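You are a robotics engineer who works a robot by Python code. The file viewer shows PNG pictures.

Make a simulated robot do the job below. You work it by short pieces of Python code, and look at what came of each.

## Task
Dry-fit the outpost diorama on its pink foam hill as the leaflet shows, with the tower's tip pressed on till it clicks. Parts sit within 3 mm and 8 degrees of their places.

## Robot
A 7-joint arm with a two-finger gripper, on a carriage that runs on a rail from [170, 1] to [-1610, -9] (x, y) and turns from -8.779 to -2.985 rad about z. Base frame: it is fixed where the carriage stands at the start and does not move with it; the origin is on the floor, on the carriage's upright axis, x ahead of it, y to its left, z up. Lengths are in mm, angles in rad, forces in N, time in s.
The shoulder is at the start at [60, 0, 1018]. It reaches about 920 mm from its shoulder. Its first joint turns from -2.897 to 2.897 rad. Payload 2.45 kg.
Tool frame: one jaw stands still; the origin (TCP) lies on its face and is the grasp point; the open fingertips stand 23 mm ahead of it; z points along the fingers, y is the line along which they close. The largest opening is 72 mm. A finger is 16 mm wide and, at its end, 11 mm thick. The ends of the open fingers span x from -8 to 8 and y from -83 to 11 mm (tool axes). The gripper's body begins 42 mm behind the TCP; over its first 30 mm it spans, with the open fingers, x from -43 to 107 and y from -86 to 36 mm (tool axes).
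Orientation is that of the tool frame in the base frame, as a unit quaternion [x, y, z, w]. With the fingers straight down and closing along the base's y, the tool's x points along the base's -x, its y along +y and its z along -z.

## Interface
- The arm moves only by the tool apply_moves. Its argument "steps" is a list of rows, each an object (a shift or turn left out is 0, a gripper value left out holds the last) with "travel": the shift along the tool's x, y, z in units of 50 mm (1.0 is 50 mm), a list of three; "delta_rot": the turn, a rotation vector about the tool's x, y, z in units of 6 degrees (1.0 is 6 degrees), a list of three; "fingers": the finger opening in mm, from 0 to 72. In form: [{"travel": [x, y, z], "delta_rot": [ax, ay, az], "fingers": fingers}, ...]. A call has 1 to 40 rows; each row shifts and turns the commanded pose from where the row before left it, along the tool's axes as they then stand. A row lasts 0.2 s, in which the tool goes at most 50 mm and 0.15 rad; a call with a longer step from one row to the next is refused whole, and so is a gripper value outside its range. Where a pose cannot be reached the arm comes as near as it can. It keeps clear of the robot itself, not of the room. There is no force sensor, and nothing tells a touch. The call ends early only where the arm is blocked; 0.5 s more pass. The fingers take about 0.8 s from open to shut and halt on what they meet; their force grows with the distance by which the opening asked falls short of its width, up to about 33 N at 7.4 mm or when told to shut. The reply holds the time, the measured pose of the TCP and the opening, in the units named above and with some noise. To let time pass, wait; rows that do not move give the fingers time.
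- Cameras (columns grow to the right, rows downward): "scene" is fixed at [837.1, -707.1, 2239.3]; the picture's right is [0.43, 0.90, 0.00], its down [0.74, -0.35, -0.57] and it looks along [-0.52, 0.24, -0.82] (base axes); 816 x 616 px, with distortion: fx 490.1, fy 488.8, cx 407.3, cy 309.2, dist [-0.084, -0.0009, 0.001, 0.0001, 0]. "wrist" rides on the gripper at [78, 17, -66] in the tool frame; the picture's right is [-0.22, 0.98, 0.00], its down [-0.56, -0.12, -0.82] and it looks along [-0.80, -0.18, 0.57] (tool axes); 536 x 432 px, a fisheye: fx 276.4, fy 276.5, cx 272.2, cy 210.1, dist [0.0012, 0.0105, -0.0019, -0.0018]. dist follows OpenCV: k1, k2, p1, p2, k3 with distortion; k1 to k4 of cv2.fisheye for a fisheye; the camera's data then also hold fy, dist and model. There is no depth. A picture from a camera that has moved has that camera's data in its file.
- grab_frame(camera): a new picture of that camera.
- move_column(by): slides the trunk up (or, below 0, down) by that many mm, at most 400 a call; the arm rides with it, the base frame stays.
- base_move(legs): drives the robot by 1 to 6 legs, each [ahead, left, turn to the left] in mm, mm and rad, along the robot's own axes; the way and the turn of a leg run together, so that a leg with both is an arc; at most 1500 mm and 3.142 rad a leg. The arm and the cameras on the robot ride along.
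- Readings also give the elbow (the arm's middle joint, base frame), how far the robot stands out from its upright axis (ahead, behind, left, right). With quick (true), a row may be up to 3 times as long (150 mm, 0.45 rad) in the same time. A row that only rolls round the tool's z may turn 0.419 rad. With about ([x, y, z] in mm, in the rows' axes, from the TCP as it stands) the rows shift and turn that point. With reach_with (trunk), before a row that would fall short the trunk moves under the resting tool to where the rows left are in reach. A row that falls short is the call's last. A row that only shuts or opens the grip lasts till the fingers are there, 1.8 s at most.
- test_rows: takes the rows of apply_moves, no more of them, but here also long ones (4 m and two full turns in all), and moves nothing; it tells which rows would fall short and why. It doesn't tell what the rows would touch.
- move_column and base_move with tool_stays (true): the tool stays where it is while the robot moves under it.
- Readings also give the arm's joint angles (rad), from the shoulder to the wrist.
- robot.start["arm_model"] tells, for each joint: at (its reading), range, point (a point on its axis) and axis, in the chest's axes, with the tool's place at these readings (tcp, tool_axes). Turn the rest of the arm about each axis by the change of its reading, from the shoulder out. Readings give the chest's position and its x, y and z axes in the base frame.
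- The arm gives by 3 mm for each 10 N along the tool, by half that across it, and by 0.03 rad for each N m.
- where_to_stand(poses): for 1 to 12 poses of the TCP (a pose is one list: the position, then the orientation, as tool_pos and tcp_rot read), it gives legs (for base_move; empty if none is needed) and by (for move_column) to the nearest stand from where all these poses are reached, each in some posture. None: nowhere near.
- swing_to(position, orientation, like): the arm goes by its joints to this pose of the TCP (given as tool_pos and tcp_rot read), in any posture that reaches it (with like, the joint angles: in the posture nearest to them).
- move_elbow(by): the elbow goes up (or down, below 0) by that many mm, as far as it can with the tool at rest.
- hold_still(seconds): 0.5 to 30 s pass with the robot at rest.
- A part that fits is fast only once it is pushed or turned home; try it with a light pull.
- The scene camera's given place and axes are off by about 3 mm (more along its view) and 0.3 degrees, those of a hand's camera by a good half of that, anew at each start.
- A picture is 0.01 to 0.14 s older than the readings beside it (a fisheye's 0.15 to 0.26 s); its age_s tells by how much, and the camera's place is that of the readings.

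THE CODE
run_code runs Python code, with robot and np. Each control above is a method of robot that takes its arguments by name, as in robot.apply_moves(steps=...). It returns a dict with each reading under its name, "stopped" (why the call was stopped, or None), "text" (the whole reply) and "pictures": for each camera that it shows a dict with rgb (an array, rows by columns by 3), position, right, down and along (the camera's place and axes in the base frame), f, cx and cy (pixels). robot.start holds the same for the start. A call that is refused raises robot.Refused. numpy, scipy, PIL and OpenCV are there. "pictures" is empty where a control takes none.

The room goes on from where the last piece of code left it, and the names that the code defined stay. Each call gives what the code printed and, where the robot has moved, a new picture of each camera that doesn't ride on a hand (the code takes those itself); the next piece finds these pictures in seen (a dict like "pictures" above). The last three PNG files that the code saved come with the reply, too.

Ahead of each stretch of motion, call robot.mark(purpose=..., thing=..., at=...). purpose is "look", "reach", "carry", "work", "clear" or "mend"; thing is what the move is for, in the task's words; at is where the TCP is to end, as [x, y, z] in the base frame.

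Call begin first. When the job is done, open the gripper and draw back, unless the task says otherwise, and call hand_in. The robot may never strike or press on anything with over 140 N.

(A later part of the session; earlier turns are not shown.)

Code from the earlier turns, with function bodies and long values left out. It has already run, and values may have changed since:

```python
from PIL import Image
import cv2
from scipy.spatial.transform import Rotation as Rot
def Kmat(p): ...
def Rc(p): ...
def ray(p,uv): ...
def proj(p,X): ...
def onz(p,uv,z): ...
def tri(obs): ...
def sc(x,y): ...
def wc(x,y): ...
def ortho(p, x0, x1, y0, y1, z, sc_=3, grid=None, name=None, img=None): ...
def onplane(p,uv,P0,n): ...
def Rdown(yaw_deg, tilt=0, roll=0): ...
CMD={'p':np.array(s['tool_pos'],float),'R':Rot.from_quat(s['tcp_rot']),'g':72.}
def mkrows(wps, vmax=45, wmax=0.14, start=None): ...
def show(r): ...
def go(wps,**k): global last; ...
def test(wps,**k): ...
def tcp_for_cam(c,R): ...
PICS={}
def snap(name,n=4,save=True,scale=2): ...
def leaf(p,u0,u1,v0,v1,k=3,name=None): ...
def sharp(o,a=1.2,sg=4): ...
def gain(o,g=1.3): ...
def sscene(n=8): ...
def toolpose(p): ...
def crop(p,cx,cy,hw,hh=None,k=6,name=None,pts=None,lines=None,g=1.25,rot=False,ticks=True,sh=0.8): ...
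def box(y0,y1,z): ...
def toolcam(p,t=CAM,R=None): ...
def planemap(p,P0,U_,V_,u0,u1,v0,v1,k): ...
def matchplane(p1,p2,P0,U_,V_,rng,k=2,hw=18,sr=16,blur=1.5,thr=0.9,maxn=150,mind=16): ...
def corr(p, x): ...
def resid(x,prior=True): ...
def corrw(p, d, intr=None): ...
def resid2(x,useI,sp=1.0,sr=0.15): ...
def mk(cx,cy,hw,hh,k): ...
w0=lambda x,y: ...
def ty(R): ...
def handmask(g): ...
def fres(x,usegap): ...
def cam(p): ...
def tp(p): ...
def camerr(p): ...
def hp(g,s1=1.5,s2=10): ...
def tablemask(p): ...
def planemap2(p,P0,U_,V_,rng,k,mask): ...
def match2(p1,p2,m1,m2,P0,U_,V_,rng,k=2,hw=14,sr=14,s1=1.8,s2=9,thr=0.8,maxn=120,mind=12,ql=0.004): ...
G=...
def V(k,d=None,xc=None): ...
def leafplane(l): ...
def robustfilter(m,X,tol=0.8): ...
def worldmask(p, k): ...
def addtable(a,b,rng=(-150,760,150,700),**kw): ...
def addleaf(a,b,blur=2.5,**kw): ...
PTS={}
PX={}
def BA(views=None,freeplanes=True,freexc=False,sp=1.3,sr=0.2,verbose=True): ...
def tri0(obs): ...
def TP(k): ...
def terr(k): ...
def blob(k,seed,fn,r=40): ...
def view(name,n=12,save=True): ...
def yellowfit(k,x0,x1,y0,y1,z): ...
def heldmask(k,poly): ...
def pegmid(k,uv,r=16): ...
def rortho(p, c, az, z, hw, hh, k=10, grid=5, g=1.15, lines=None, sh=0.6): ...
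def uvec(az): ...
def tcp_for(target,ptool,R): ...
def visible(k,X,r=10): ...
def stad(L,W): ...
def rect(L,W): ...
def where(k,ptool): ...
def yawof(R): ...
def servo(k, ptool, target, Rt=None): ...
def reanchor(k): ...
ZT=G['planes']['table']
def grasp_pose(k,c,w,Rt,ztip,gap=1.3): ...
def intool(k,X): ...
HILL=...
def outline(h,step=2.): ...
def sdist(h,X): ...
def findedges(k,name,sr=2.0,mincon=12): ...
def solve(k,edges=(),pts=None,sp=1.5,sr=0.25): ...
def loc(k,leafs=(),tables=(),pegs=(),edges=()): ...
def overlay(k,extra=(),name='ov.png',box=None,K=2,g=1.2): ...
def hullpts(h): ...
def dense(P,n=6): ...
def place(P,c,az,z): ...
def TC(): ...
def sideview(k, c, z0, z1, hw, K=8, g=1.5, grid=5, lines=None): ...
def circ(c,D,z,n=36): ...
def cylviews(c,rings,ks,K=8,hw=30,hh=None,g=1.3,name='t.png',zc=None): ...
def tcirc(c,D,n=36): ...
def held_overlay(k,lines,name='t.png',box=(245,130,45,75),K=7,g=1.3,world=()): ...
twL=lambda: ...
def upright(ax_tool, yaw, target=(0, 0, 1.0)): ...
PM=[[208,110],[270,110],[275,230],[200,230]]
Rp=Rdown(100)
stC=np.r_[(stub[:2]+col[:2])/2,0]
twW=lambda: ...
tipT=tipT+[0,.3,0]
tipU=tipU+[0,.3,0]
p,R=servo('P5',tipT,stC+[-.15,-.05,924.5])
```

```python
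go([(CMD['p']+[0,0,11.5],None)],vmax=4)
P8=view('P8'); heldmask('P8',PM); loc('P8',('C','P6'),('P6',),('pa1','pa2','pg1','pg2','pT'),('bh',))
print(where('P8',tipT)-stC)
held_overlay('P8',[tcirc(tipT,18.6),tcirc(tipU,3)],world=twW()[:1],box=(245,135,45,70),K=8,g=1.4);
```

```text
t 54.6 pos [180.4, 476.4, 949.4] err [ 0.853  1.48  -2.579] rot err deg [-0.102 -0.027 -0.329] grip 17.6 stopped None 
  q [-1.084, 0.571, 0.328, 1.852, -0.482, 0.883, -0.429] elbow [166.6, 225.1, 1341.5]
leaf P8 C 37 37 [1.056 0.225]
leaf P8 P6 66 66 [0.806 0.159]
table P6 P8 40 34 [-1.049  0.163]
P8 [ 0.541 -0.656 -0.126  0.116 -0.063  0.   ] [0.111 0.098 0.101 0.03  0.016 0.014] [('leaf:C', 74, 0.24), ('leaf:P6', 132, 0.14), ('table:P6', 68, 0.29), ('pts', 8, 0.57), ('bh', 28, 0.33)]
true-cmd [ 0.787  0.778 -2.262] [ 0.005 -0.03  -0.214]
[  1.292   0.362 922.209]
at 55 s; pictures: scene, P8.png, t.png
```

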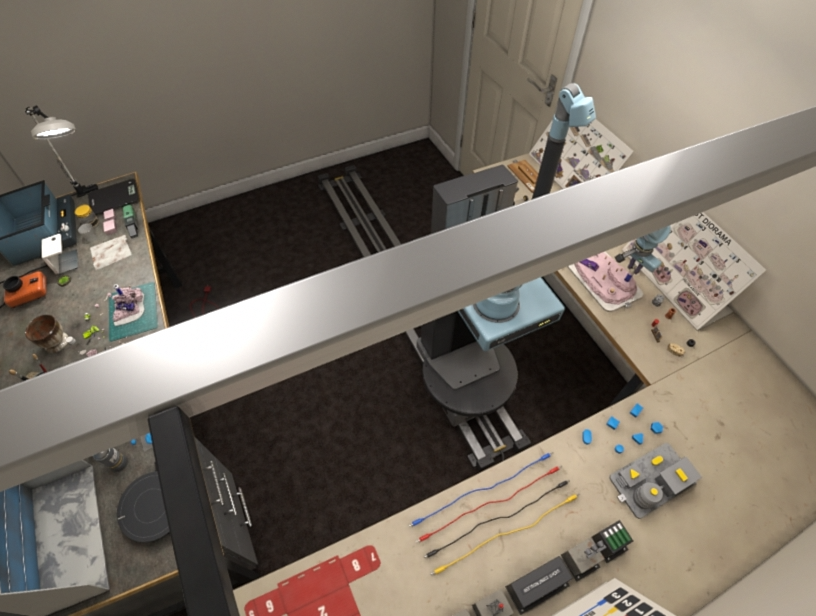

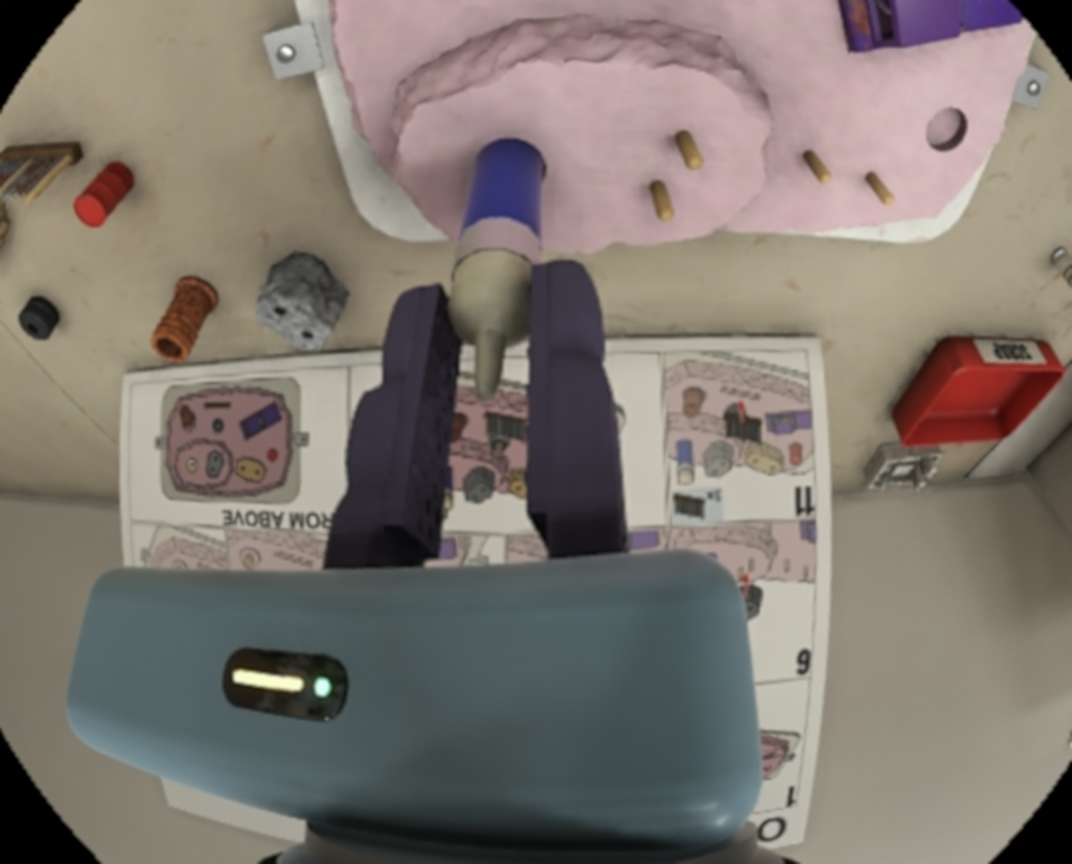

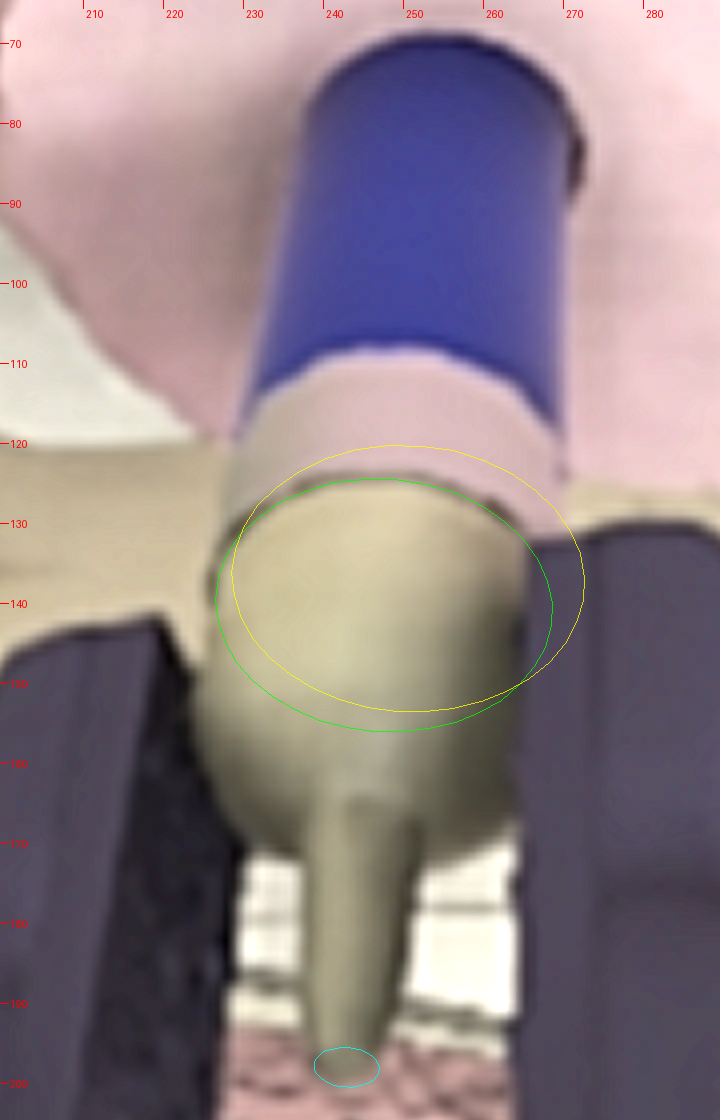

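```python
gr0=[297,545,848]
ks=['P1','P2','T3','T6','P8','K1']; cps={}
ims=[]
for k in ks:
    uv=proj(V(k),[297,545,838])[0]; hw=44 if k in('P1','P2') else 29; K=5 if k in('P1','P2') else 7.5
    hw=36;K=6
    ims.append(np.array(crop(PICS[k],uv[0],uv[1],hw,hw,K,g=1.5))); cps[k]=mk(uv[0],uv[1],hw,hw,K)
Image.fromarray(np.vstack([np.hstack(ims[:3]),np.hstack(ims[3:])])).save('t.png')
```

```text
at 55 s; pictures: t.png
```

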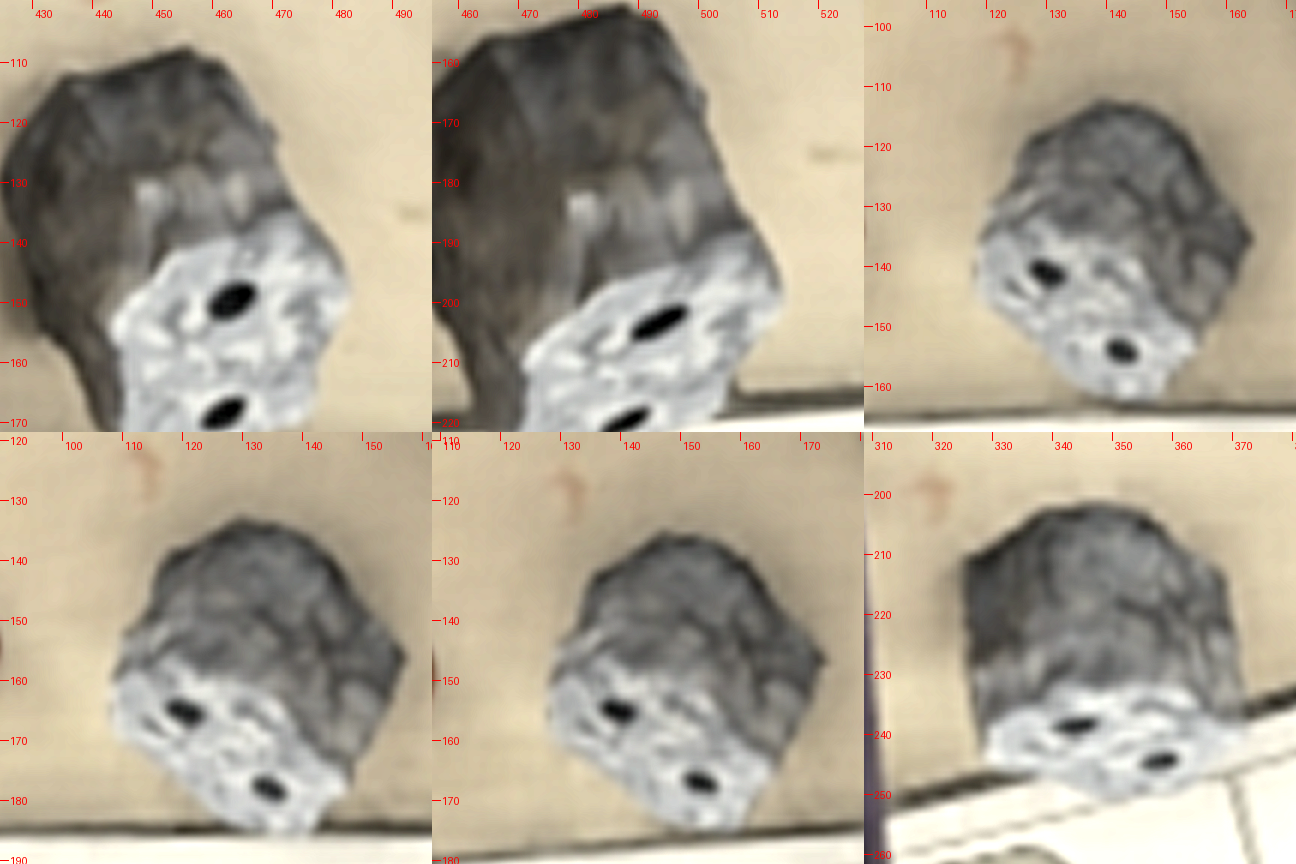

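```python
def darkc(k,uv,r=7):
    g=PICS[k]['rgb'].astype(np.float32).mean(2); K=5; x0,y0=uv[0]-r,uv[1]-r
    f=cv2.warpAffine(g,np.array([[1/K,0,x0],[0,1/K,y0]]),(2*r*K,2*r*K),flags=cv2.INTER_CUBIC|cv2.WARP_INVERSE_MAP)
    c=f[r*K-K:r*K+K,r*K-K:r*K+K].min(); th=(c+np.percentile(f,75))/2
    n,l=cv2.connectedComponents((f<th).astype(np.uint8)); ys,xs=np.nonzero(l==l[r*K,r*K]); return np.array([x0+xs.mean()/K,y0+ys.mean()/K])
o1={'P1':cps['P1'](232,300),'P2':cps['P2'](660-432,322),'T3':cps['T3'](1047-864,272),'T6':cps['T6'](186,713-432),'P8':cps['P8'](619-432,712-432),'K1':cps['K1'](1076-864,725-432)}
o2={'P1':cps['P1'](225,413),'P2':cps['P2'](625-432,421),'T3':cps['T3'](1122-864,351),'T6':cps['T6'](269,789-432),'P8':cps['P8'](700-432,783-432),'K1':cps['K1'](1160-864,761-432)}
gh=[]
for o in(o1,o2):
    X,e=tri([(V(k),darkc(k,uv)) for k,uv in o.items()]); print(X,np.abs(e).max()); gh.append(X)
gC=(gh[0]+gh[1])/2; gaz=np.degrees(np.arctan2(*(gh[1]-gh[0])[[1,0]])); print(gC,gaz,np.linalg.norm(gh[1]-gh[0]), 'pegs',np.linalg.norm(PX['pg2']-PX['pg1']),np.degrees(np.arctan2(*(PX['pg2']-PX['pg1'])[[1,0]])))
# leaflet plan view: similarity from known features
P0,n_,u_,v_=leafplane(G['leaf'])
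def leafimg(k,u0,u1,v0,v1,K):
    us=u0+(np.arange(int((u1-u0)*K))+.5)/K; vs=v1-(np.arange(int((v1-v0)*K))+.5)/K; U,W=np.meshgrid(us,vs)
    uv=proj(V(k),P0+U.reshape(-1,1)*u_+W.reshape(-1,1)*v_).astype(np.float32).reshape(U.shape+(2,))
    return cv2.remap(PICS[k]['rgb'],uv[...,0],uv[...,1],cv2.INTER_LANCZOS4)
Image.fromarray(gain(sharp(leafimg('C',95,160,-105,-75,20),1,14),1.7)).save('l1.png')
Image.fromarray(np.vstack([np.hstack([rortho(V(k),gC,gaz-70.3,z,28,28,8,g=1.5) for k in('P1','T3','P3')]) for z in(gC[2],ZT)])).save('t.png')
```

```text
[299.871 547.189 847.87 ] 0.17
[292.365 563.5   848.023] 0.16
[296.118 555.344 847.946] 114.71085335109957 17.955519542445717 pegs 17.979626402840598 70.25100561570379
at 55 s; pictures: l1.png, t.png
```

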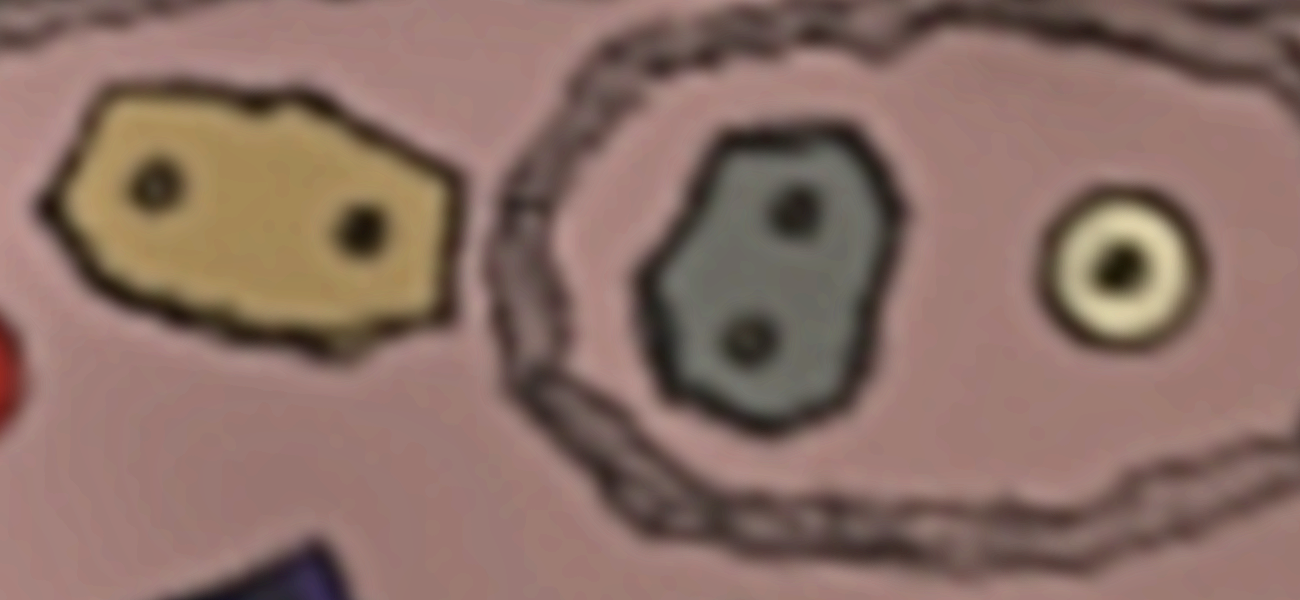

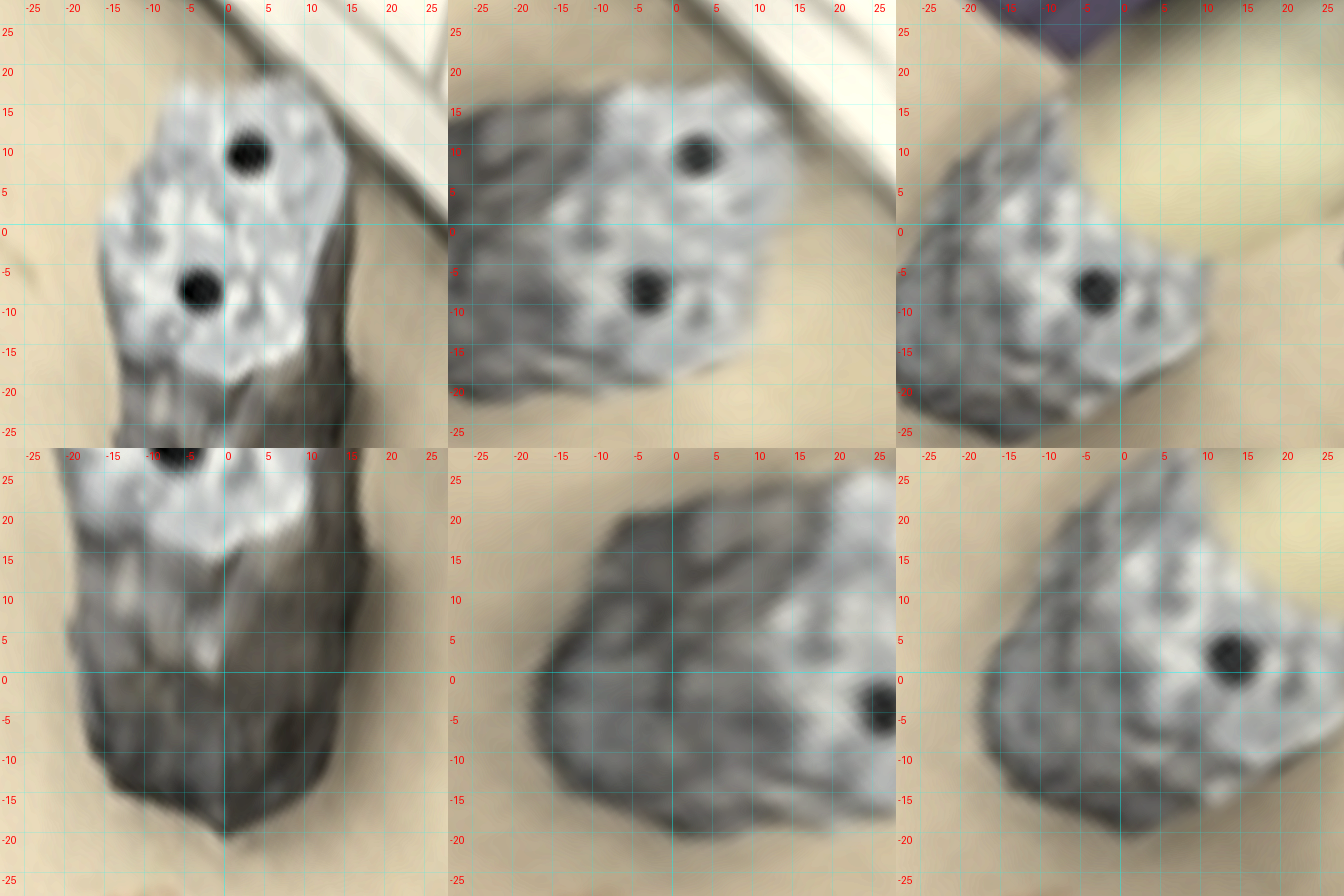

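```python
go([(CMD['p']+[-.9,-.2,-3.2],None)],vmax=4)
robot.mark(purpose='clear',thing="tower's tip",at=(CMD['p']+[0,0,42]).tolist())
p0=CMD['p'].copy(); yv=ty(CMD['R'])
go([(None,None,30),(p0+yv*3+[0,0,5],None),(p0+yv*4+[0,0,44],None,None,20)])
P9=view('P9'); loc('P9',('C','T7'),('T7',),('pa1','pa2','pg1','pg2','pT'),('bh',)); reanchor('P9')
cylviews(stC,[(18.8,872),(18.8,909.4),(18.6,920.5),(3,952.1)],['P9'],8,45,60)
```

```text
t 55.1 pos [178.9, 476.5, 948.1] err [ 0.253  1.78  -0.679] rot err deg [-0.029  0.061 -0.329] grip 17.6 stopped None 
  q [-1.086, 0.572, 0.326, 1.857, -0.482, 0.873, -0.424] elbow [162.9, 226.2, 1338.4]
t 56.6 pos [177.0, 475.8, 990.7] err [ 2.291  1.785 -2.09 ] rot err deg [-0.014 -0.101 -0.33 ] grip 30.0 stopped None 
  q [-1.073, 0.504, 0.351, 1.82, -0.482, 0.995, -0.482] elbow [157.2, 210.3, 1356.1]
leaf P9 C 41 41 [0.597 0.177]
leaf P9 T7 53 53 [0.508 0.243]
table T7 P9 27 20 [-0.926  0.369]
P9 [ 0.252 -1.246 -0.303  0.204 -0.093  0.051] [0.127 0.167 0.158 0.045 0.018 0.015] [('leaf:C', 82, 0.27), ('leaf:T7', 106, 0.14), ('table:T7', 40, 0.3), ('pts', 8, 0.53), ('bh', 28, 0.33)]
true-cmd [ 0.823  0.319 -1.571] [ 0.202 -0.12  -0.202]
at 57 s; pictures: scene, P9.png, t.png
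```

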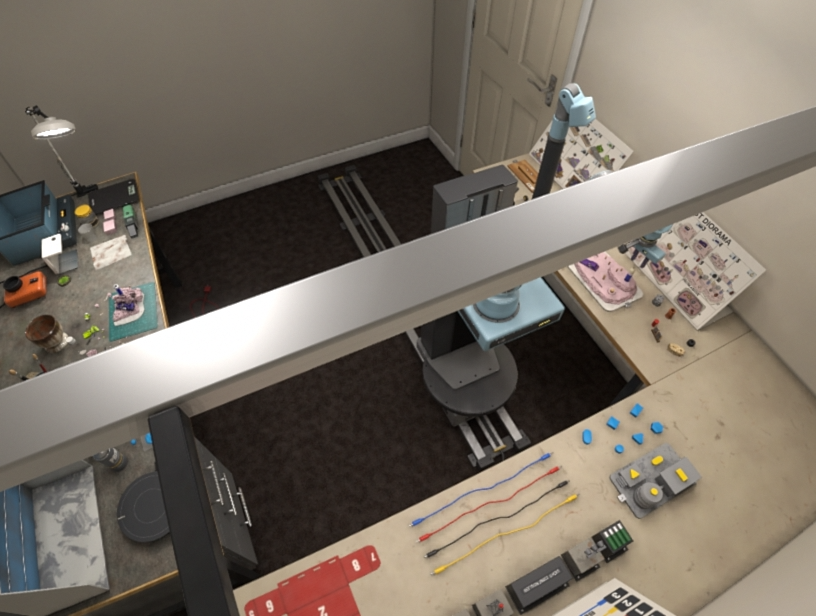

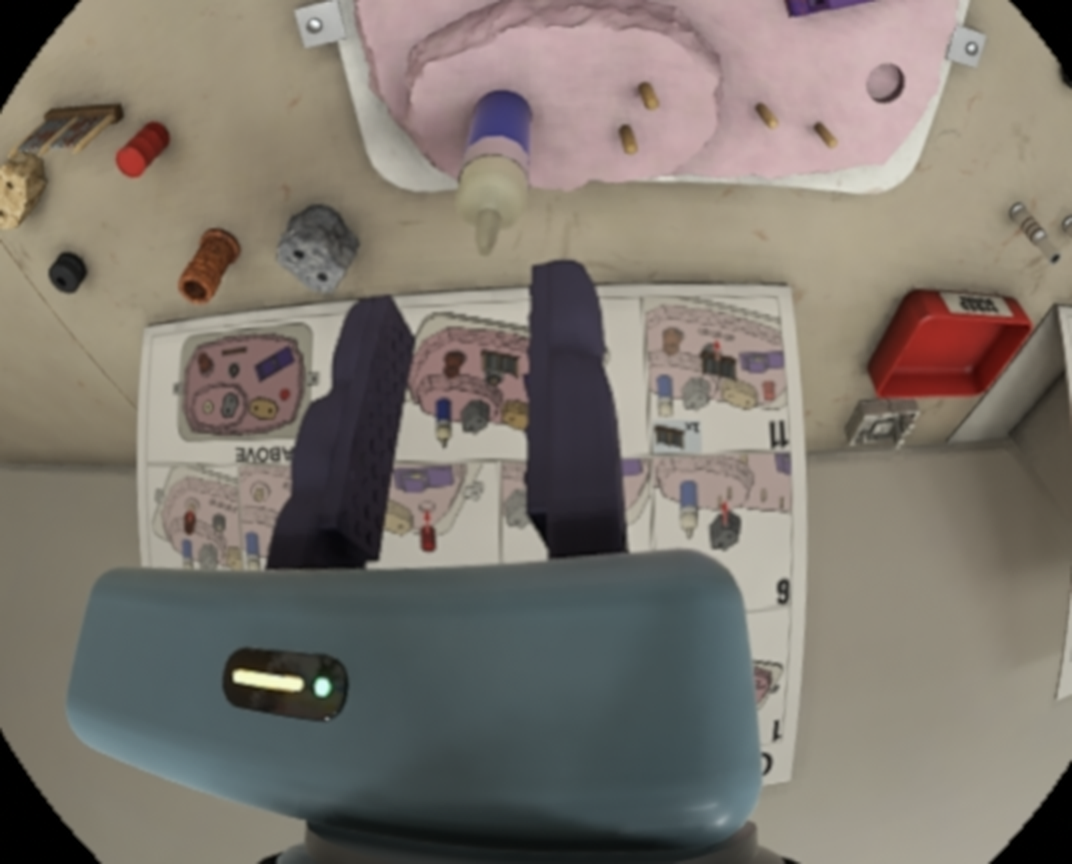

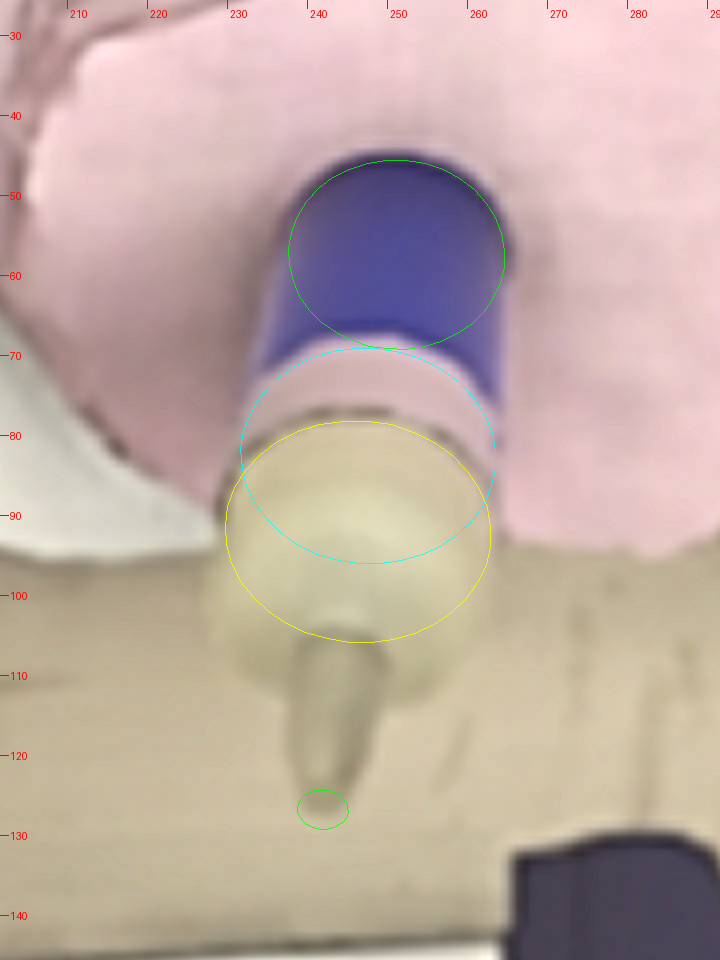

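```python
grot=gaz-70.25
gG=gC+uvec(grot)*0.3+uvec(grot+90)*-0.5; Rg=Rdown(grot+3.5); pre=gG*[1,1,0]+ty(Rg)*22.5+[0,0,897]; print(pre)
wp=[((235,520,988),Rdown(80),48),(pre+[0,-4,50],Rg,48),(pre,Rg,48,20)]
test(wp)
robot.mark(purpose='reach',thing='grey rock',at=(pre*[1,1,0]+[0,0,862]).tolist())
go(wp)
R1=view('R1'); loc('R1',('B','C'),('P1','T1','P3'),(),())
Image.fromarray(np.hstack([rortho(V('R1'),gC,grot+3.5,z,30,30,10,g=1.5) for z in(gC[2],ZT)])).save('t.png')
```

```text
[279.972 570.264 897.   ]
10 every row is in reach
t 59.1 pos [277.7, 571.4, 897.8] err [-2.272  1.136  0.8  ] rot err deg [-0.512  0.023  0.197] grip 47.6 stopped None 
  q [-1.15, 0.876, 0.098, 1.372, -0.384, 1.063, 0.148] elbow [194.4, 308.2, 1249.1]
leaf R1 B 12 12 [1.026 0.522]
leaf R1 C 40 40 [ 1.244 -0.   ]
table P1 R1 9 8 [-1.181  0.381]
table T1 R1 10 7 [-0.858  1.44 ]
table P3 R1 15 10 [-2.167  0.822]
R1 [ 0.757 -1.273  0.754  0.064  0.009  0.043] [0.062 0.097 0.059 0.031 0.022 0.022] [('leaf:B', 24, 0.81), ('leaf:C', 80, 0.41), ('table:P1', 16, 1.12), ('table:T1', 14, 1.65), ('table:P3', 20, 1.0)]
true-cmd [-0.599  0.172  0.448] [-0.456  0.03   0.258]
at 59 s; pictures: scene, R1.png, t.png
```

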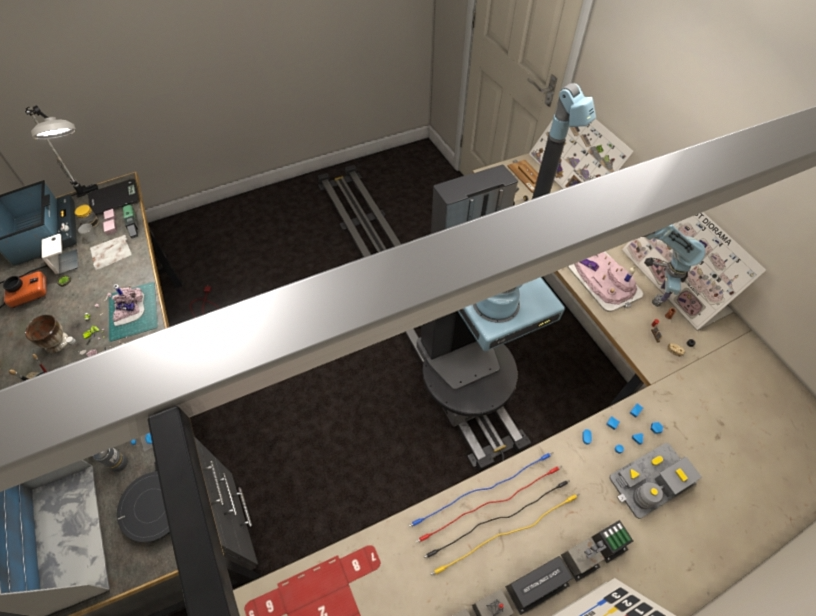

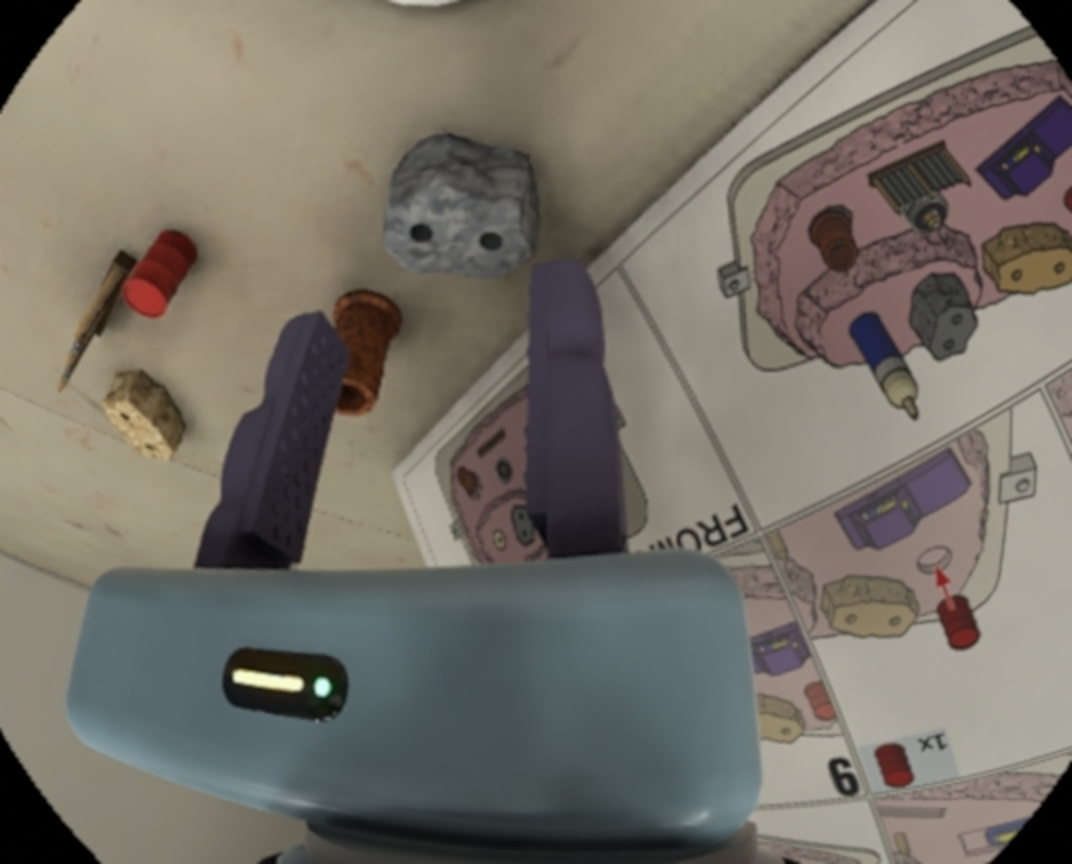

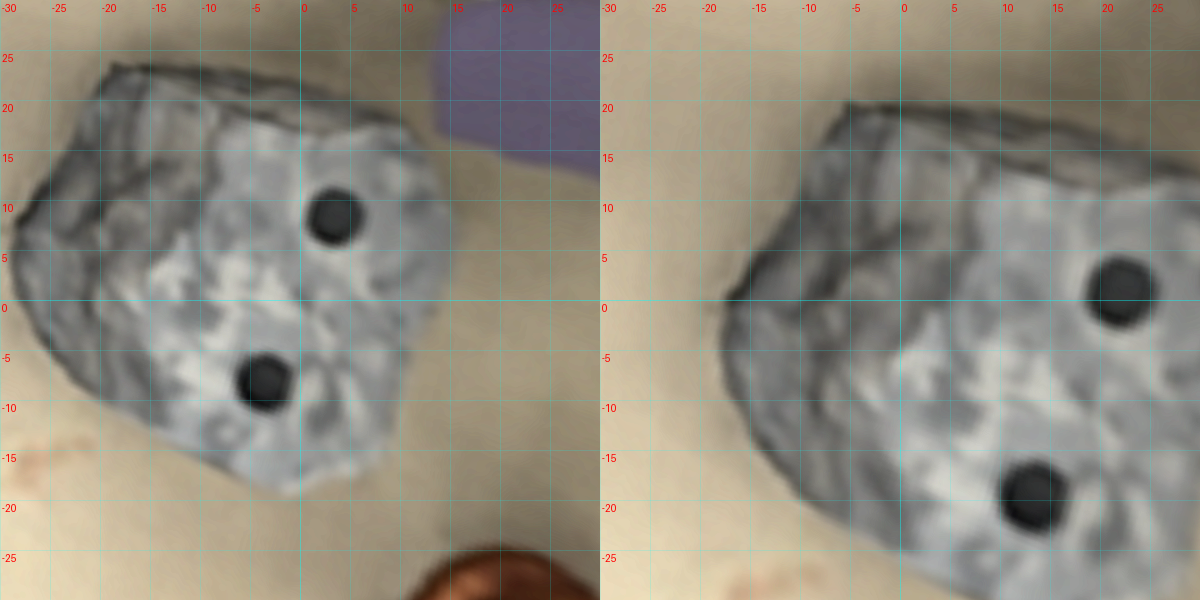

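```python
gG=gC+uvec(grot+93.5)*-0.65
p,R=grasp_pose('R1',gG,38.4,Rdown(grot+3.2),ZT+16.5,gap=1.3)
go([(p+[0,0,18],R,None,18),(p,R,None,10),(None,None,34.5)])
R2=view('R2'); RM=[[160,85],[272,85],[275,200],[160,200]]; heldmask('R2',RM); loc('R2',('B','R1'),('R1',),(),())
Image.fromarray(np.hstack([rortho(V('R2'),gC,grot+3.5,z,30,30,10,g=1.6) for z in(gC[2],ZT)])).save('t.png')
```

```text
t 60.8 pos [279.5, 568.9, 860.4] err [-1.918 -0.217 -0.894] rot err deg [-0.515 -0.12   0.138] grip 38.9 stopped None 
  q [-1.15, 0.922, 0.093, 1.4, -0.361, 0.962, 0.194] elbow [198.9, 316.8, 1232.8]
leaf R2 B 8 8 [ 0.741 -1.383]
leaf R2 R1 22 22 [ 0.827 -1.562]
table R1 R2 33 16 [ 0.144 -0.379]
R2 [ 1.    -0.917 -1.4    0.039 -0.069  0.148] [0.066 0.078 0.076 0.03  0.035 0.027] [('leaf:B', 16, 1.95), ('leaf:R1', 44, 0.53), ('table:R1', 32, 1.59)]
true-cmd [-1.48   0.117 -0.761] [-0.361 -0.197  0.291]
at 61 s; pictures: scene, R2.png, t.png
```

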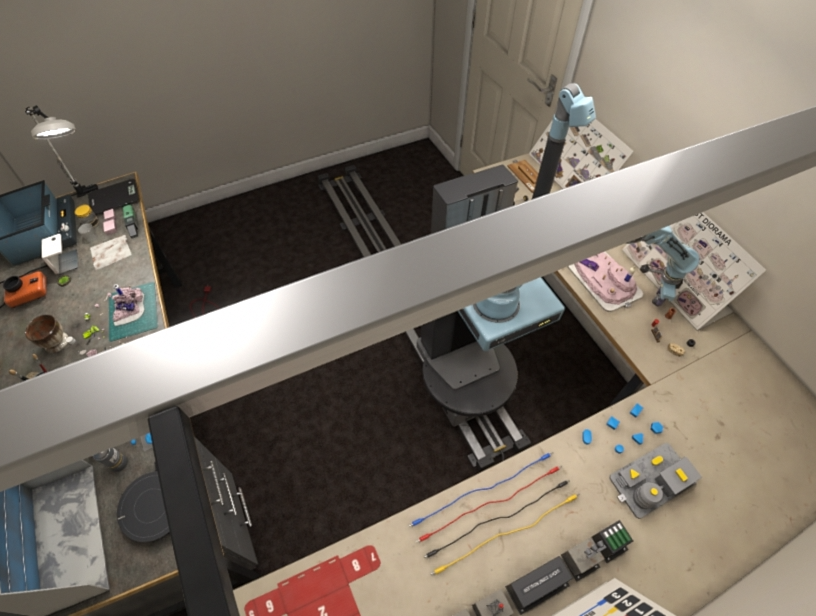

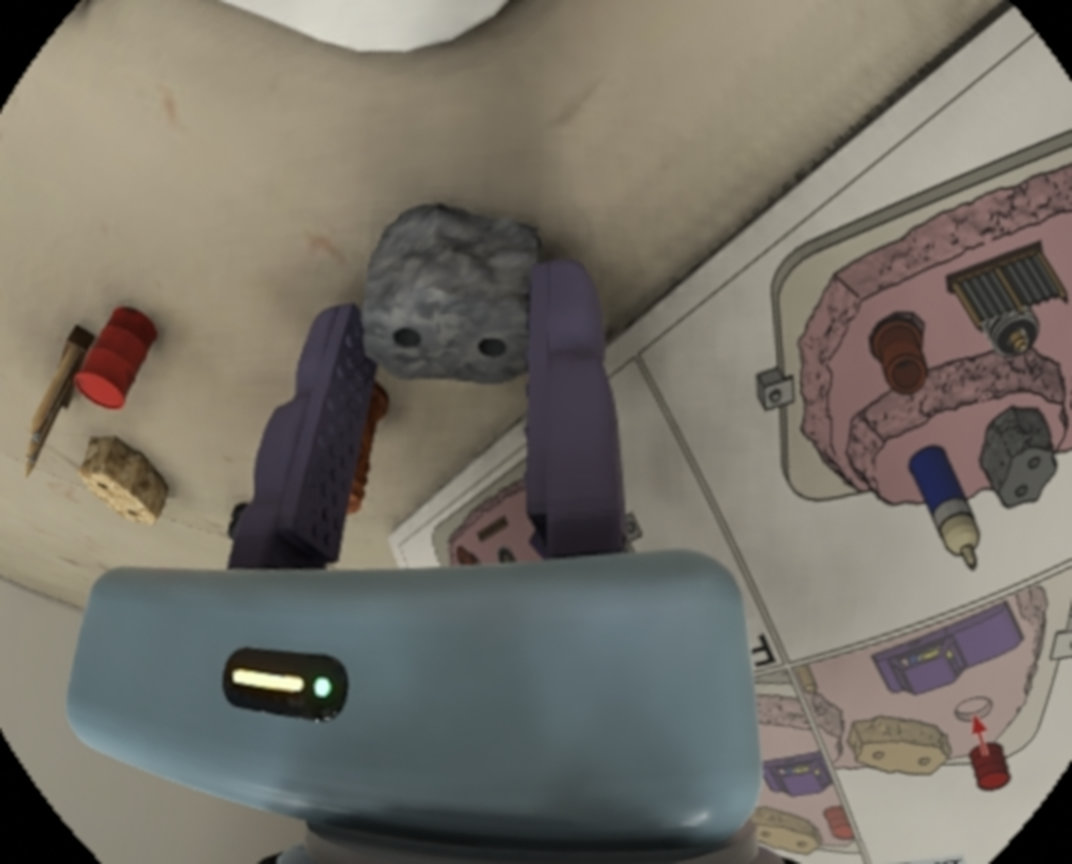

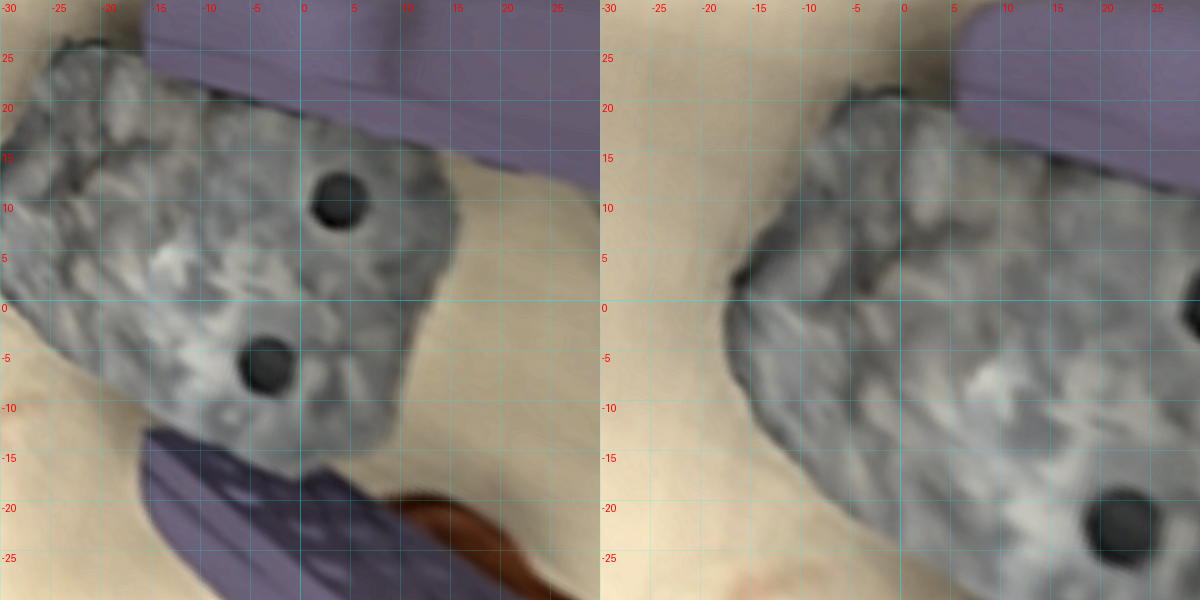

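```python
hp2=[darkc('R2',w0(406,337),10),darkc('R2',w0(492,347),10)]; hw_=onz(V('R2'),hp2,gC[2]); print(hp2,hw_,np.linalg.norm(hw_[1]-hw_[0]))
gTop=[intool('R2',x) for x in hw_]; gBot=[intool('R2',[x[0],x[1],ZT]) for x in hw_]; print(gTop,gBot)
def twopeg(bot,top,A_,B_,z):
    # tool orientation and tool point that set the two holes over pegs A_, B_
    R=upright(top[0]+top[1]-bot[0]-bot[1],0); d=R.apply(bot[1]-bot[0]); e=B_-A_
    R=Rot.from_euler('z',np.arctan2(e[1],e[0])-np.arctan2(d[1],d[0]))*R
    return (bot[0]+bot[1])/2,np.r_[(A_+B_)[:2]/2,z],R
gT,gW,Rp=twopeg(gBot,gTop,PX['pg1'],PX['pg2'],872); print(yawof(Rp)); tgt=tcp_for(gW,gT,Rp); print(tgt)
reanchor('R2')
wp=[(CMD['p']+[0,-2,35],None,None,18),(CMD['p']+[-6,-5,85],Rdown(44),None,30),((200,560,950),Rdown(24),None,40),((150,530,950),Rdown(8),None,35),(tgt+[0,3,34],Rp,None,30),(tgt+[0,0,28],Rp,None,10)]
test(wp)
robot.mark(purpose='carry',thing='grey rock',at=tgt.tolist())
go(wp)
R3=view('R3'); heldmask('R3',RM); loc('R3',('B','H2','H6'),('T7',),('pa1','pa2','pT'),('bh','slot'))
print([where('R3',b)-PX[n]*[1,1,0] for b,n in zip(gBot,('pg1','pg2'))], darkc('R3',hp2[0],10),darkc('R3',hp2[1],10))
```

```text
[array([203.076, 168.562]), array([245.742, 173.337])] [[298.851 548.494 847.946]
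 [291.477 564.936 847.946]] 18.02004150429502
[array([  2.658, -27.925,  12.627]), array([ -4.539, -11.404,  12.625])] [array([  2.763, -27.876,  39.631]), array([ -4.434, -11.355,  39.63 ])]
3.789951791394511
[140.935 495.12  911.591]
12 every row is in reach
t 63.7 pos [142.2, 495.8, 940.3] err [1.265 0.68  0.709] rot err deg [-0.03   0.34  -0.121] grip 38.9 stopped None 
  q [-1.487, 0.588, -0.108, 1.817, -0.138, 0.867, 1.037] elbow [84.1, 254.8, 1333.2]
leaf R3 B 46 46 [-0.499  0.274]
leaf R3 H2 84 84 [-0.382  0.413]
leaf R3 H6 71 71 [-0.354  0.479]
table T7 R3 6 0 
R3 [ 0.593  1.345 -0.59   0.088 -0.043 -0.091] [0.098 0.211 0.075 0.038 0.034 0.034] [('leaf:B', 92, 0.23), ('leaf:H2', 168, 0.12), ('leaf:H6', 142, 0.14), ('pts', 2, 2.6), ('slot', 60, 0.64)]
true-cmd [1.256 2.043 0.402] [-0.055  0.26  -0.081]
[array([  1.029,   1.985, 900.433]), array([  1.068,   2.018, 900.389])] [202.966 168.446] [245.908 173.293]
at 64 s; pictures: scene, R3.png
```

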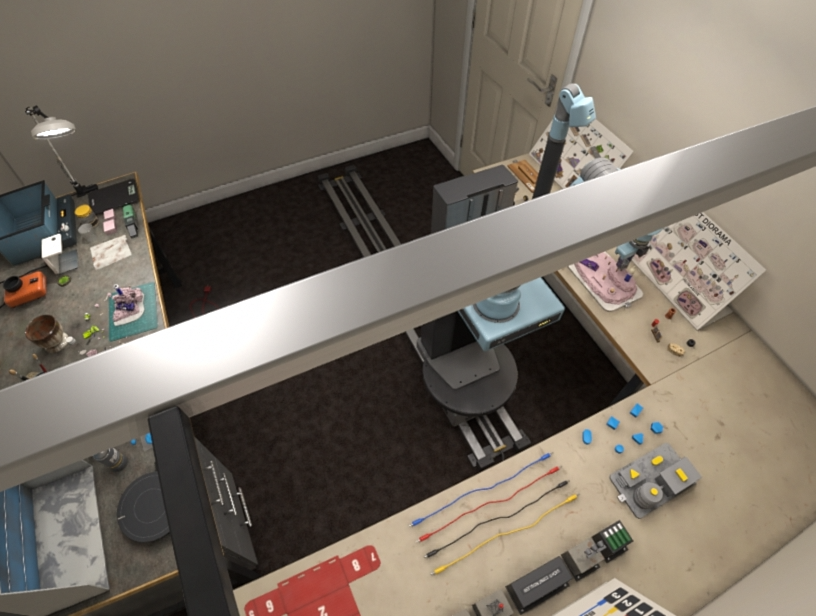

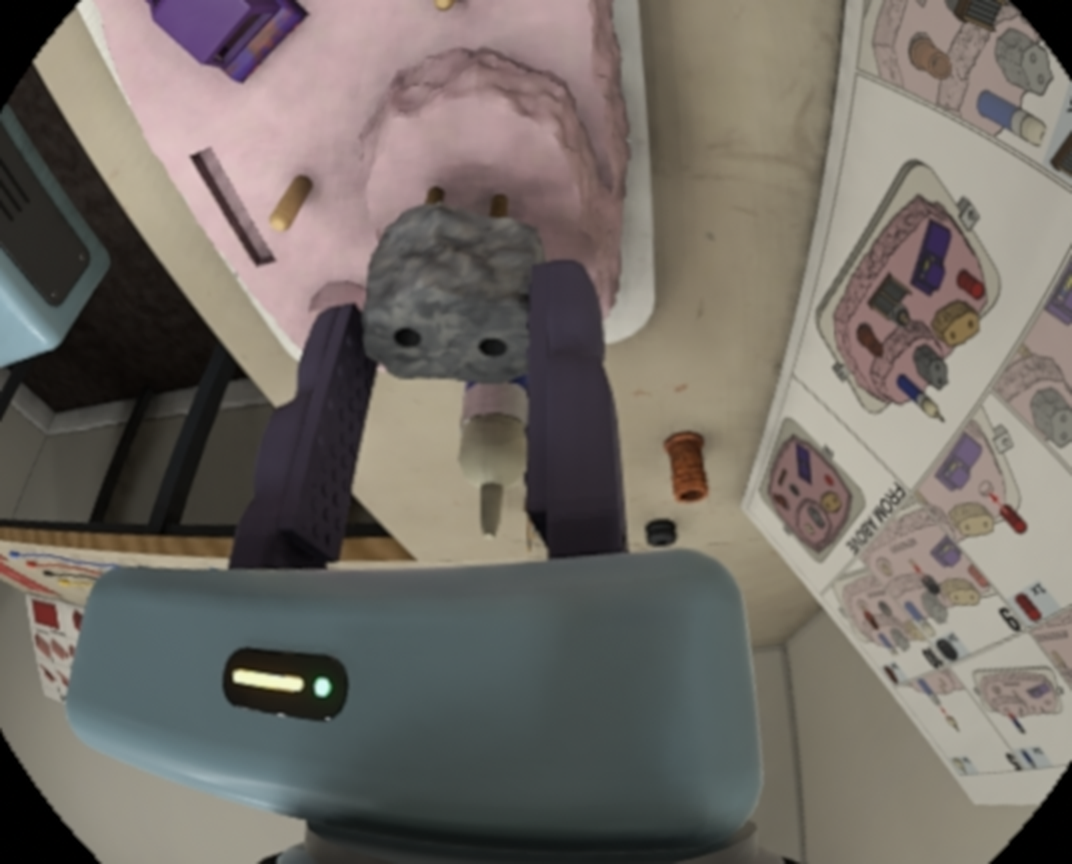

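```python
def pegrings(n,z0,h,D): return [circ(PX[n],D,z0),circ(PX[n],D*.6,z0+h)]
Ls=sum([pegrings(n,872,16,4.4) for n in('pg1','pg2')],[])+pegrings('pT',850,23.5,6.5)+[hullpts(HILL['slot'])]
crop(R3,185,105,95,45,7,'t.png',lines=[proj(V('R3'),L) for L in Ls],g=1.4)
for n in('pg1','pg2','pa1','pa2','pT'):
    X,e=tri([(V(k),uv) for k,uv in PTS[n].items()]); print(n,PX[n],X-PX[n],len(e),np.abs(e).max())
```

```text
pg1 [140.187 467.082 880.065] [-0.016  0.093  0.017] 15 0.32
pg2 [146.261 484.    880.432] [ 0.108 -0.106 -0.174] 15 0.51
pa1 [ 61.776 487.16  857.85 ] [ 0.025  0.054 -0.022] 21 0.42
pa2 [ 89.109 481.321 858.196] [ 0.142  0.04  -0.143] 21 0.44
pT [137.601 416.712 861.455] [-0.035  0.401 -0.518] 3 0.43
at 64 s; pictures: t.png
```

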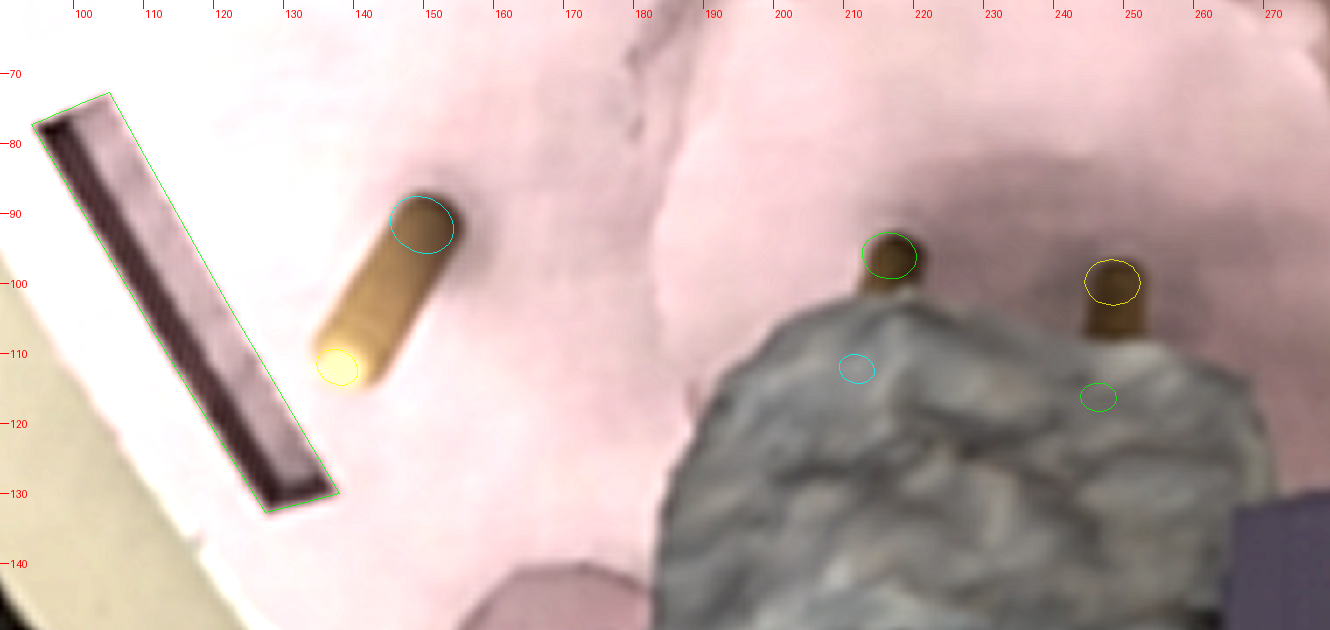

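```python
PX['pT']=tri([(V(k),uv) for k,uv in PTS['pT'].items()])[0]
gW2=gW+[0,.25,0]
p,R=servo('R3',gT,gW2+[0,0,18.5],Rp)
go([(p+[0,0,4],R),(p,R)],vmax=6)
R4=view('R4'); heldmask('R4',RM); loc('R4',('B','H2','R3'),('R3',),('pa1','pa2','pT'),('slot',))
print([where('R4',b)-PX[n]*[1,1,0] for b,n in zip(gBot,('pg1','pg2'))])
```

```text
t 64.7 pos [140.9, 493.2, 929.9] err [ 1.221 -0.127  0.211] rot err deg [-0.07   0.142  0.028] grip 38.9 stopped None 
  q [-1.492, 0.6, -0.11, 1.834, -0.131, 0.829, 1.052] elbow [83.9, 262.8, 1331.4]
leaf R4 B 40 40 [-3.695  1.326]
leaf R4 H2 82 82 [-3.043  1.521]
leaf R4 R3 133 133 [-3.546  1.787]
table R3 R4 27 11 [-0.577 -2.462]
R4 [-0.702  1.97  -1.114  0.119 -0.313  0.114] [0.071 0.145 0.064 0.025 0.022 0.023] [('leaf:B', 80, 0.3), ('leaf:H2', 164, 0.13), ('leaf:R3', 266, 0.06), ('table:R3', 22, 0.43), ('pts', 2, 0.92), ('slot', 60, 0.66)]
true-cmd [1.399 1.555 0.044] [ 0.082 -0.137 -0.031]
[array([  0.435,  -0.165, 890.07 ]), array([  0.435,  -0.118, 890.153])]
at 65 s; pictures: scene, R4.png
```

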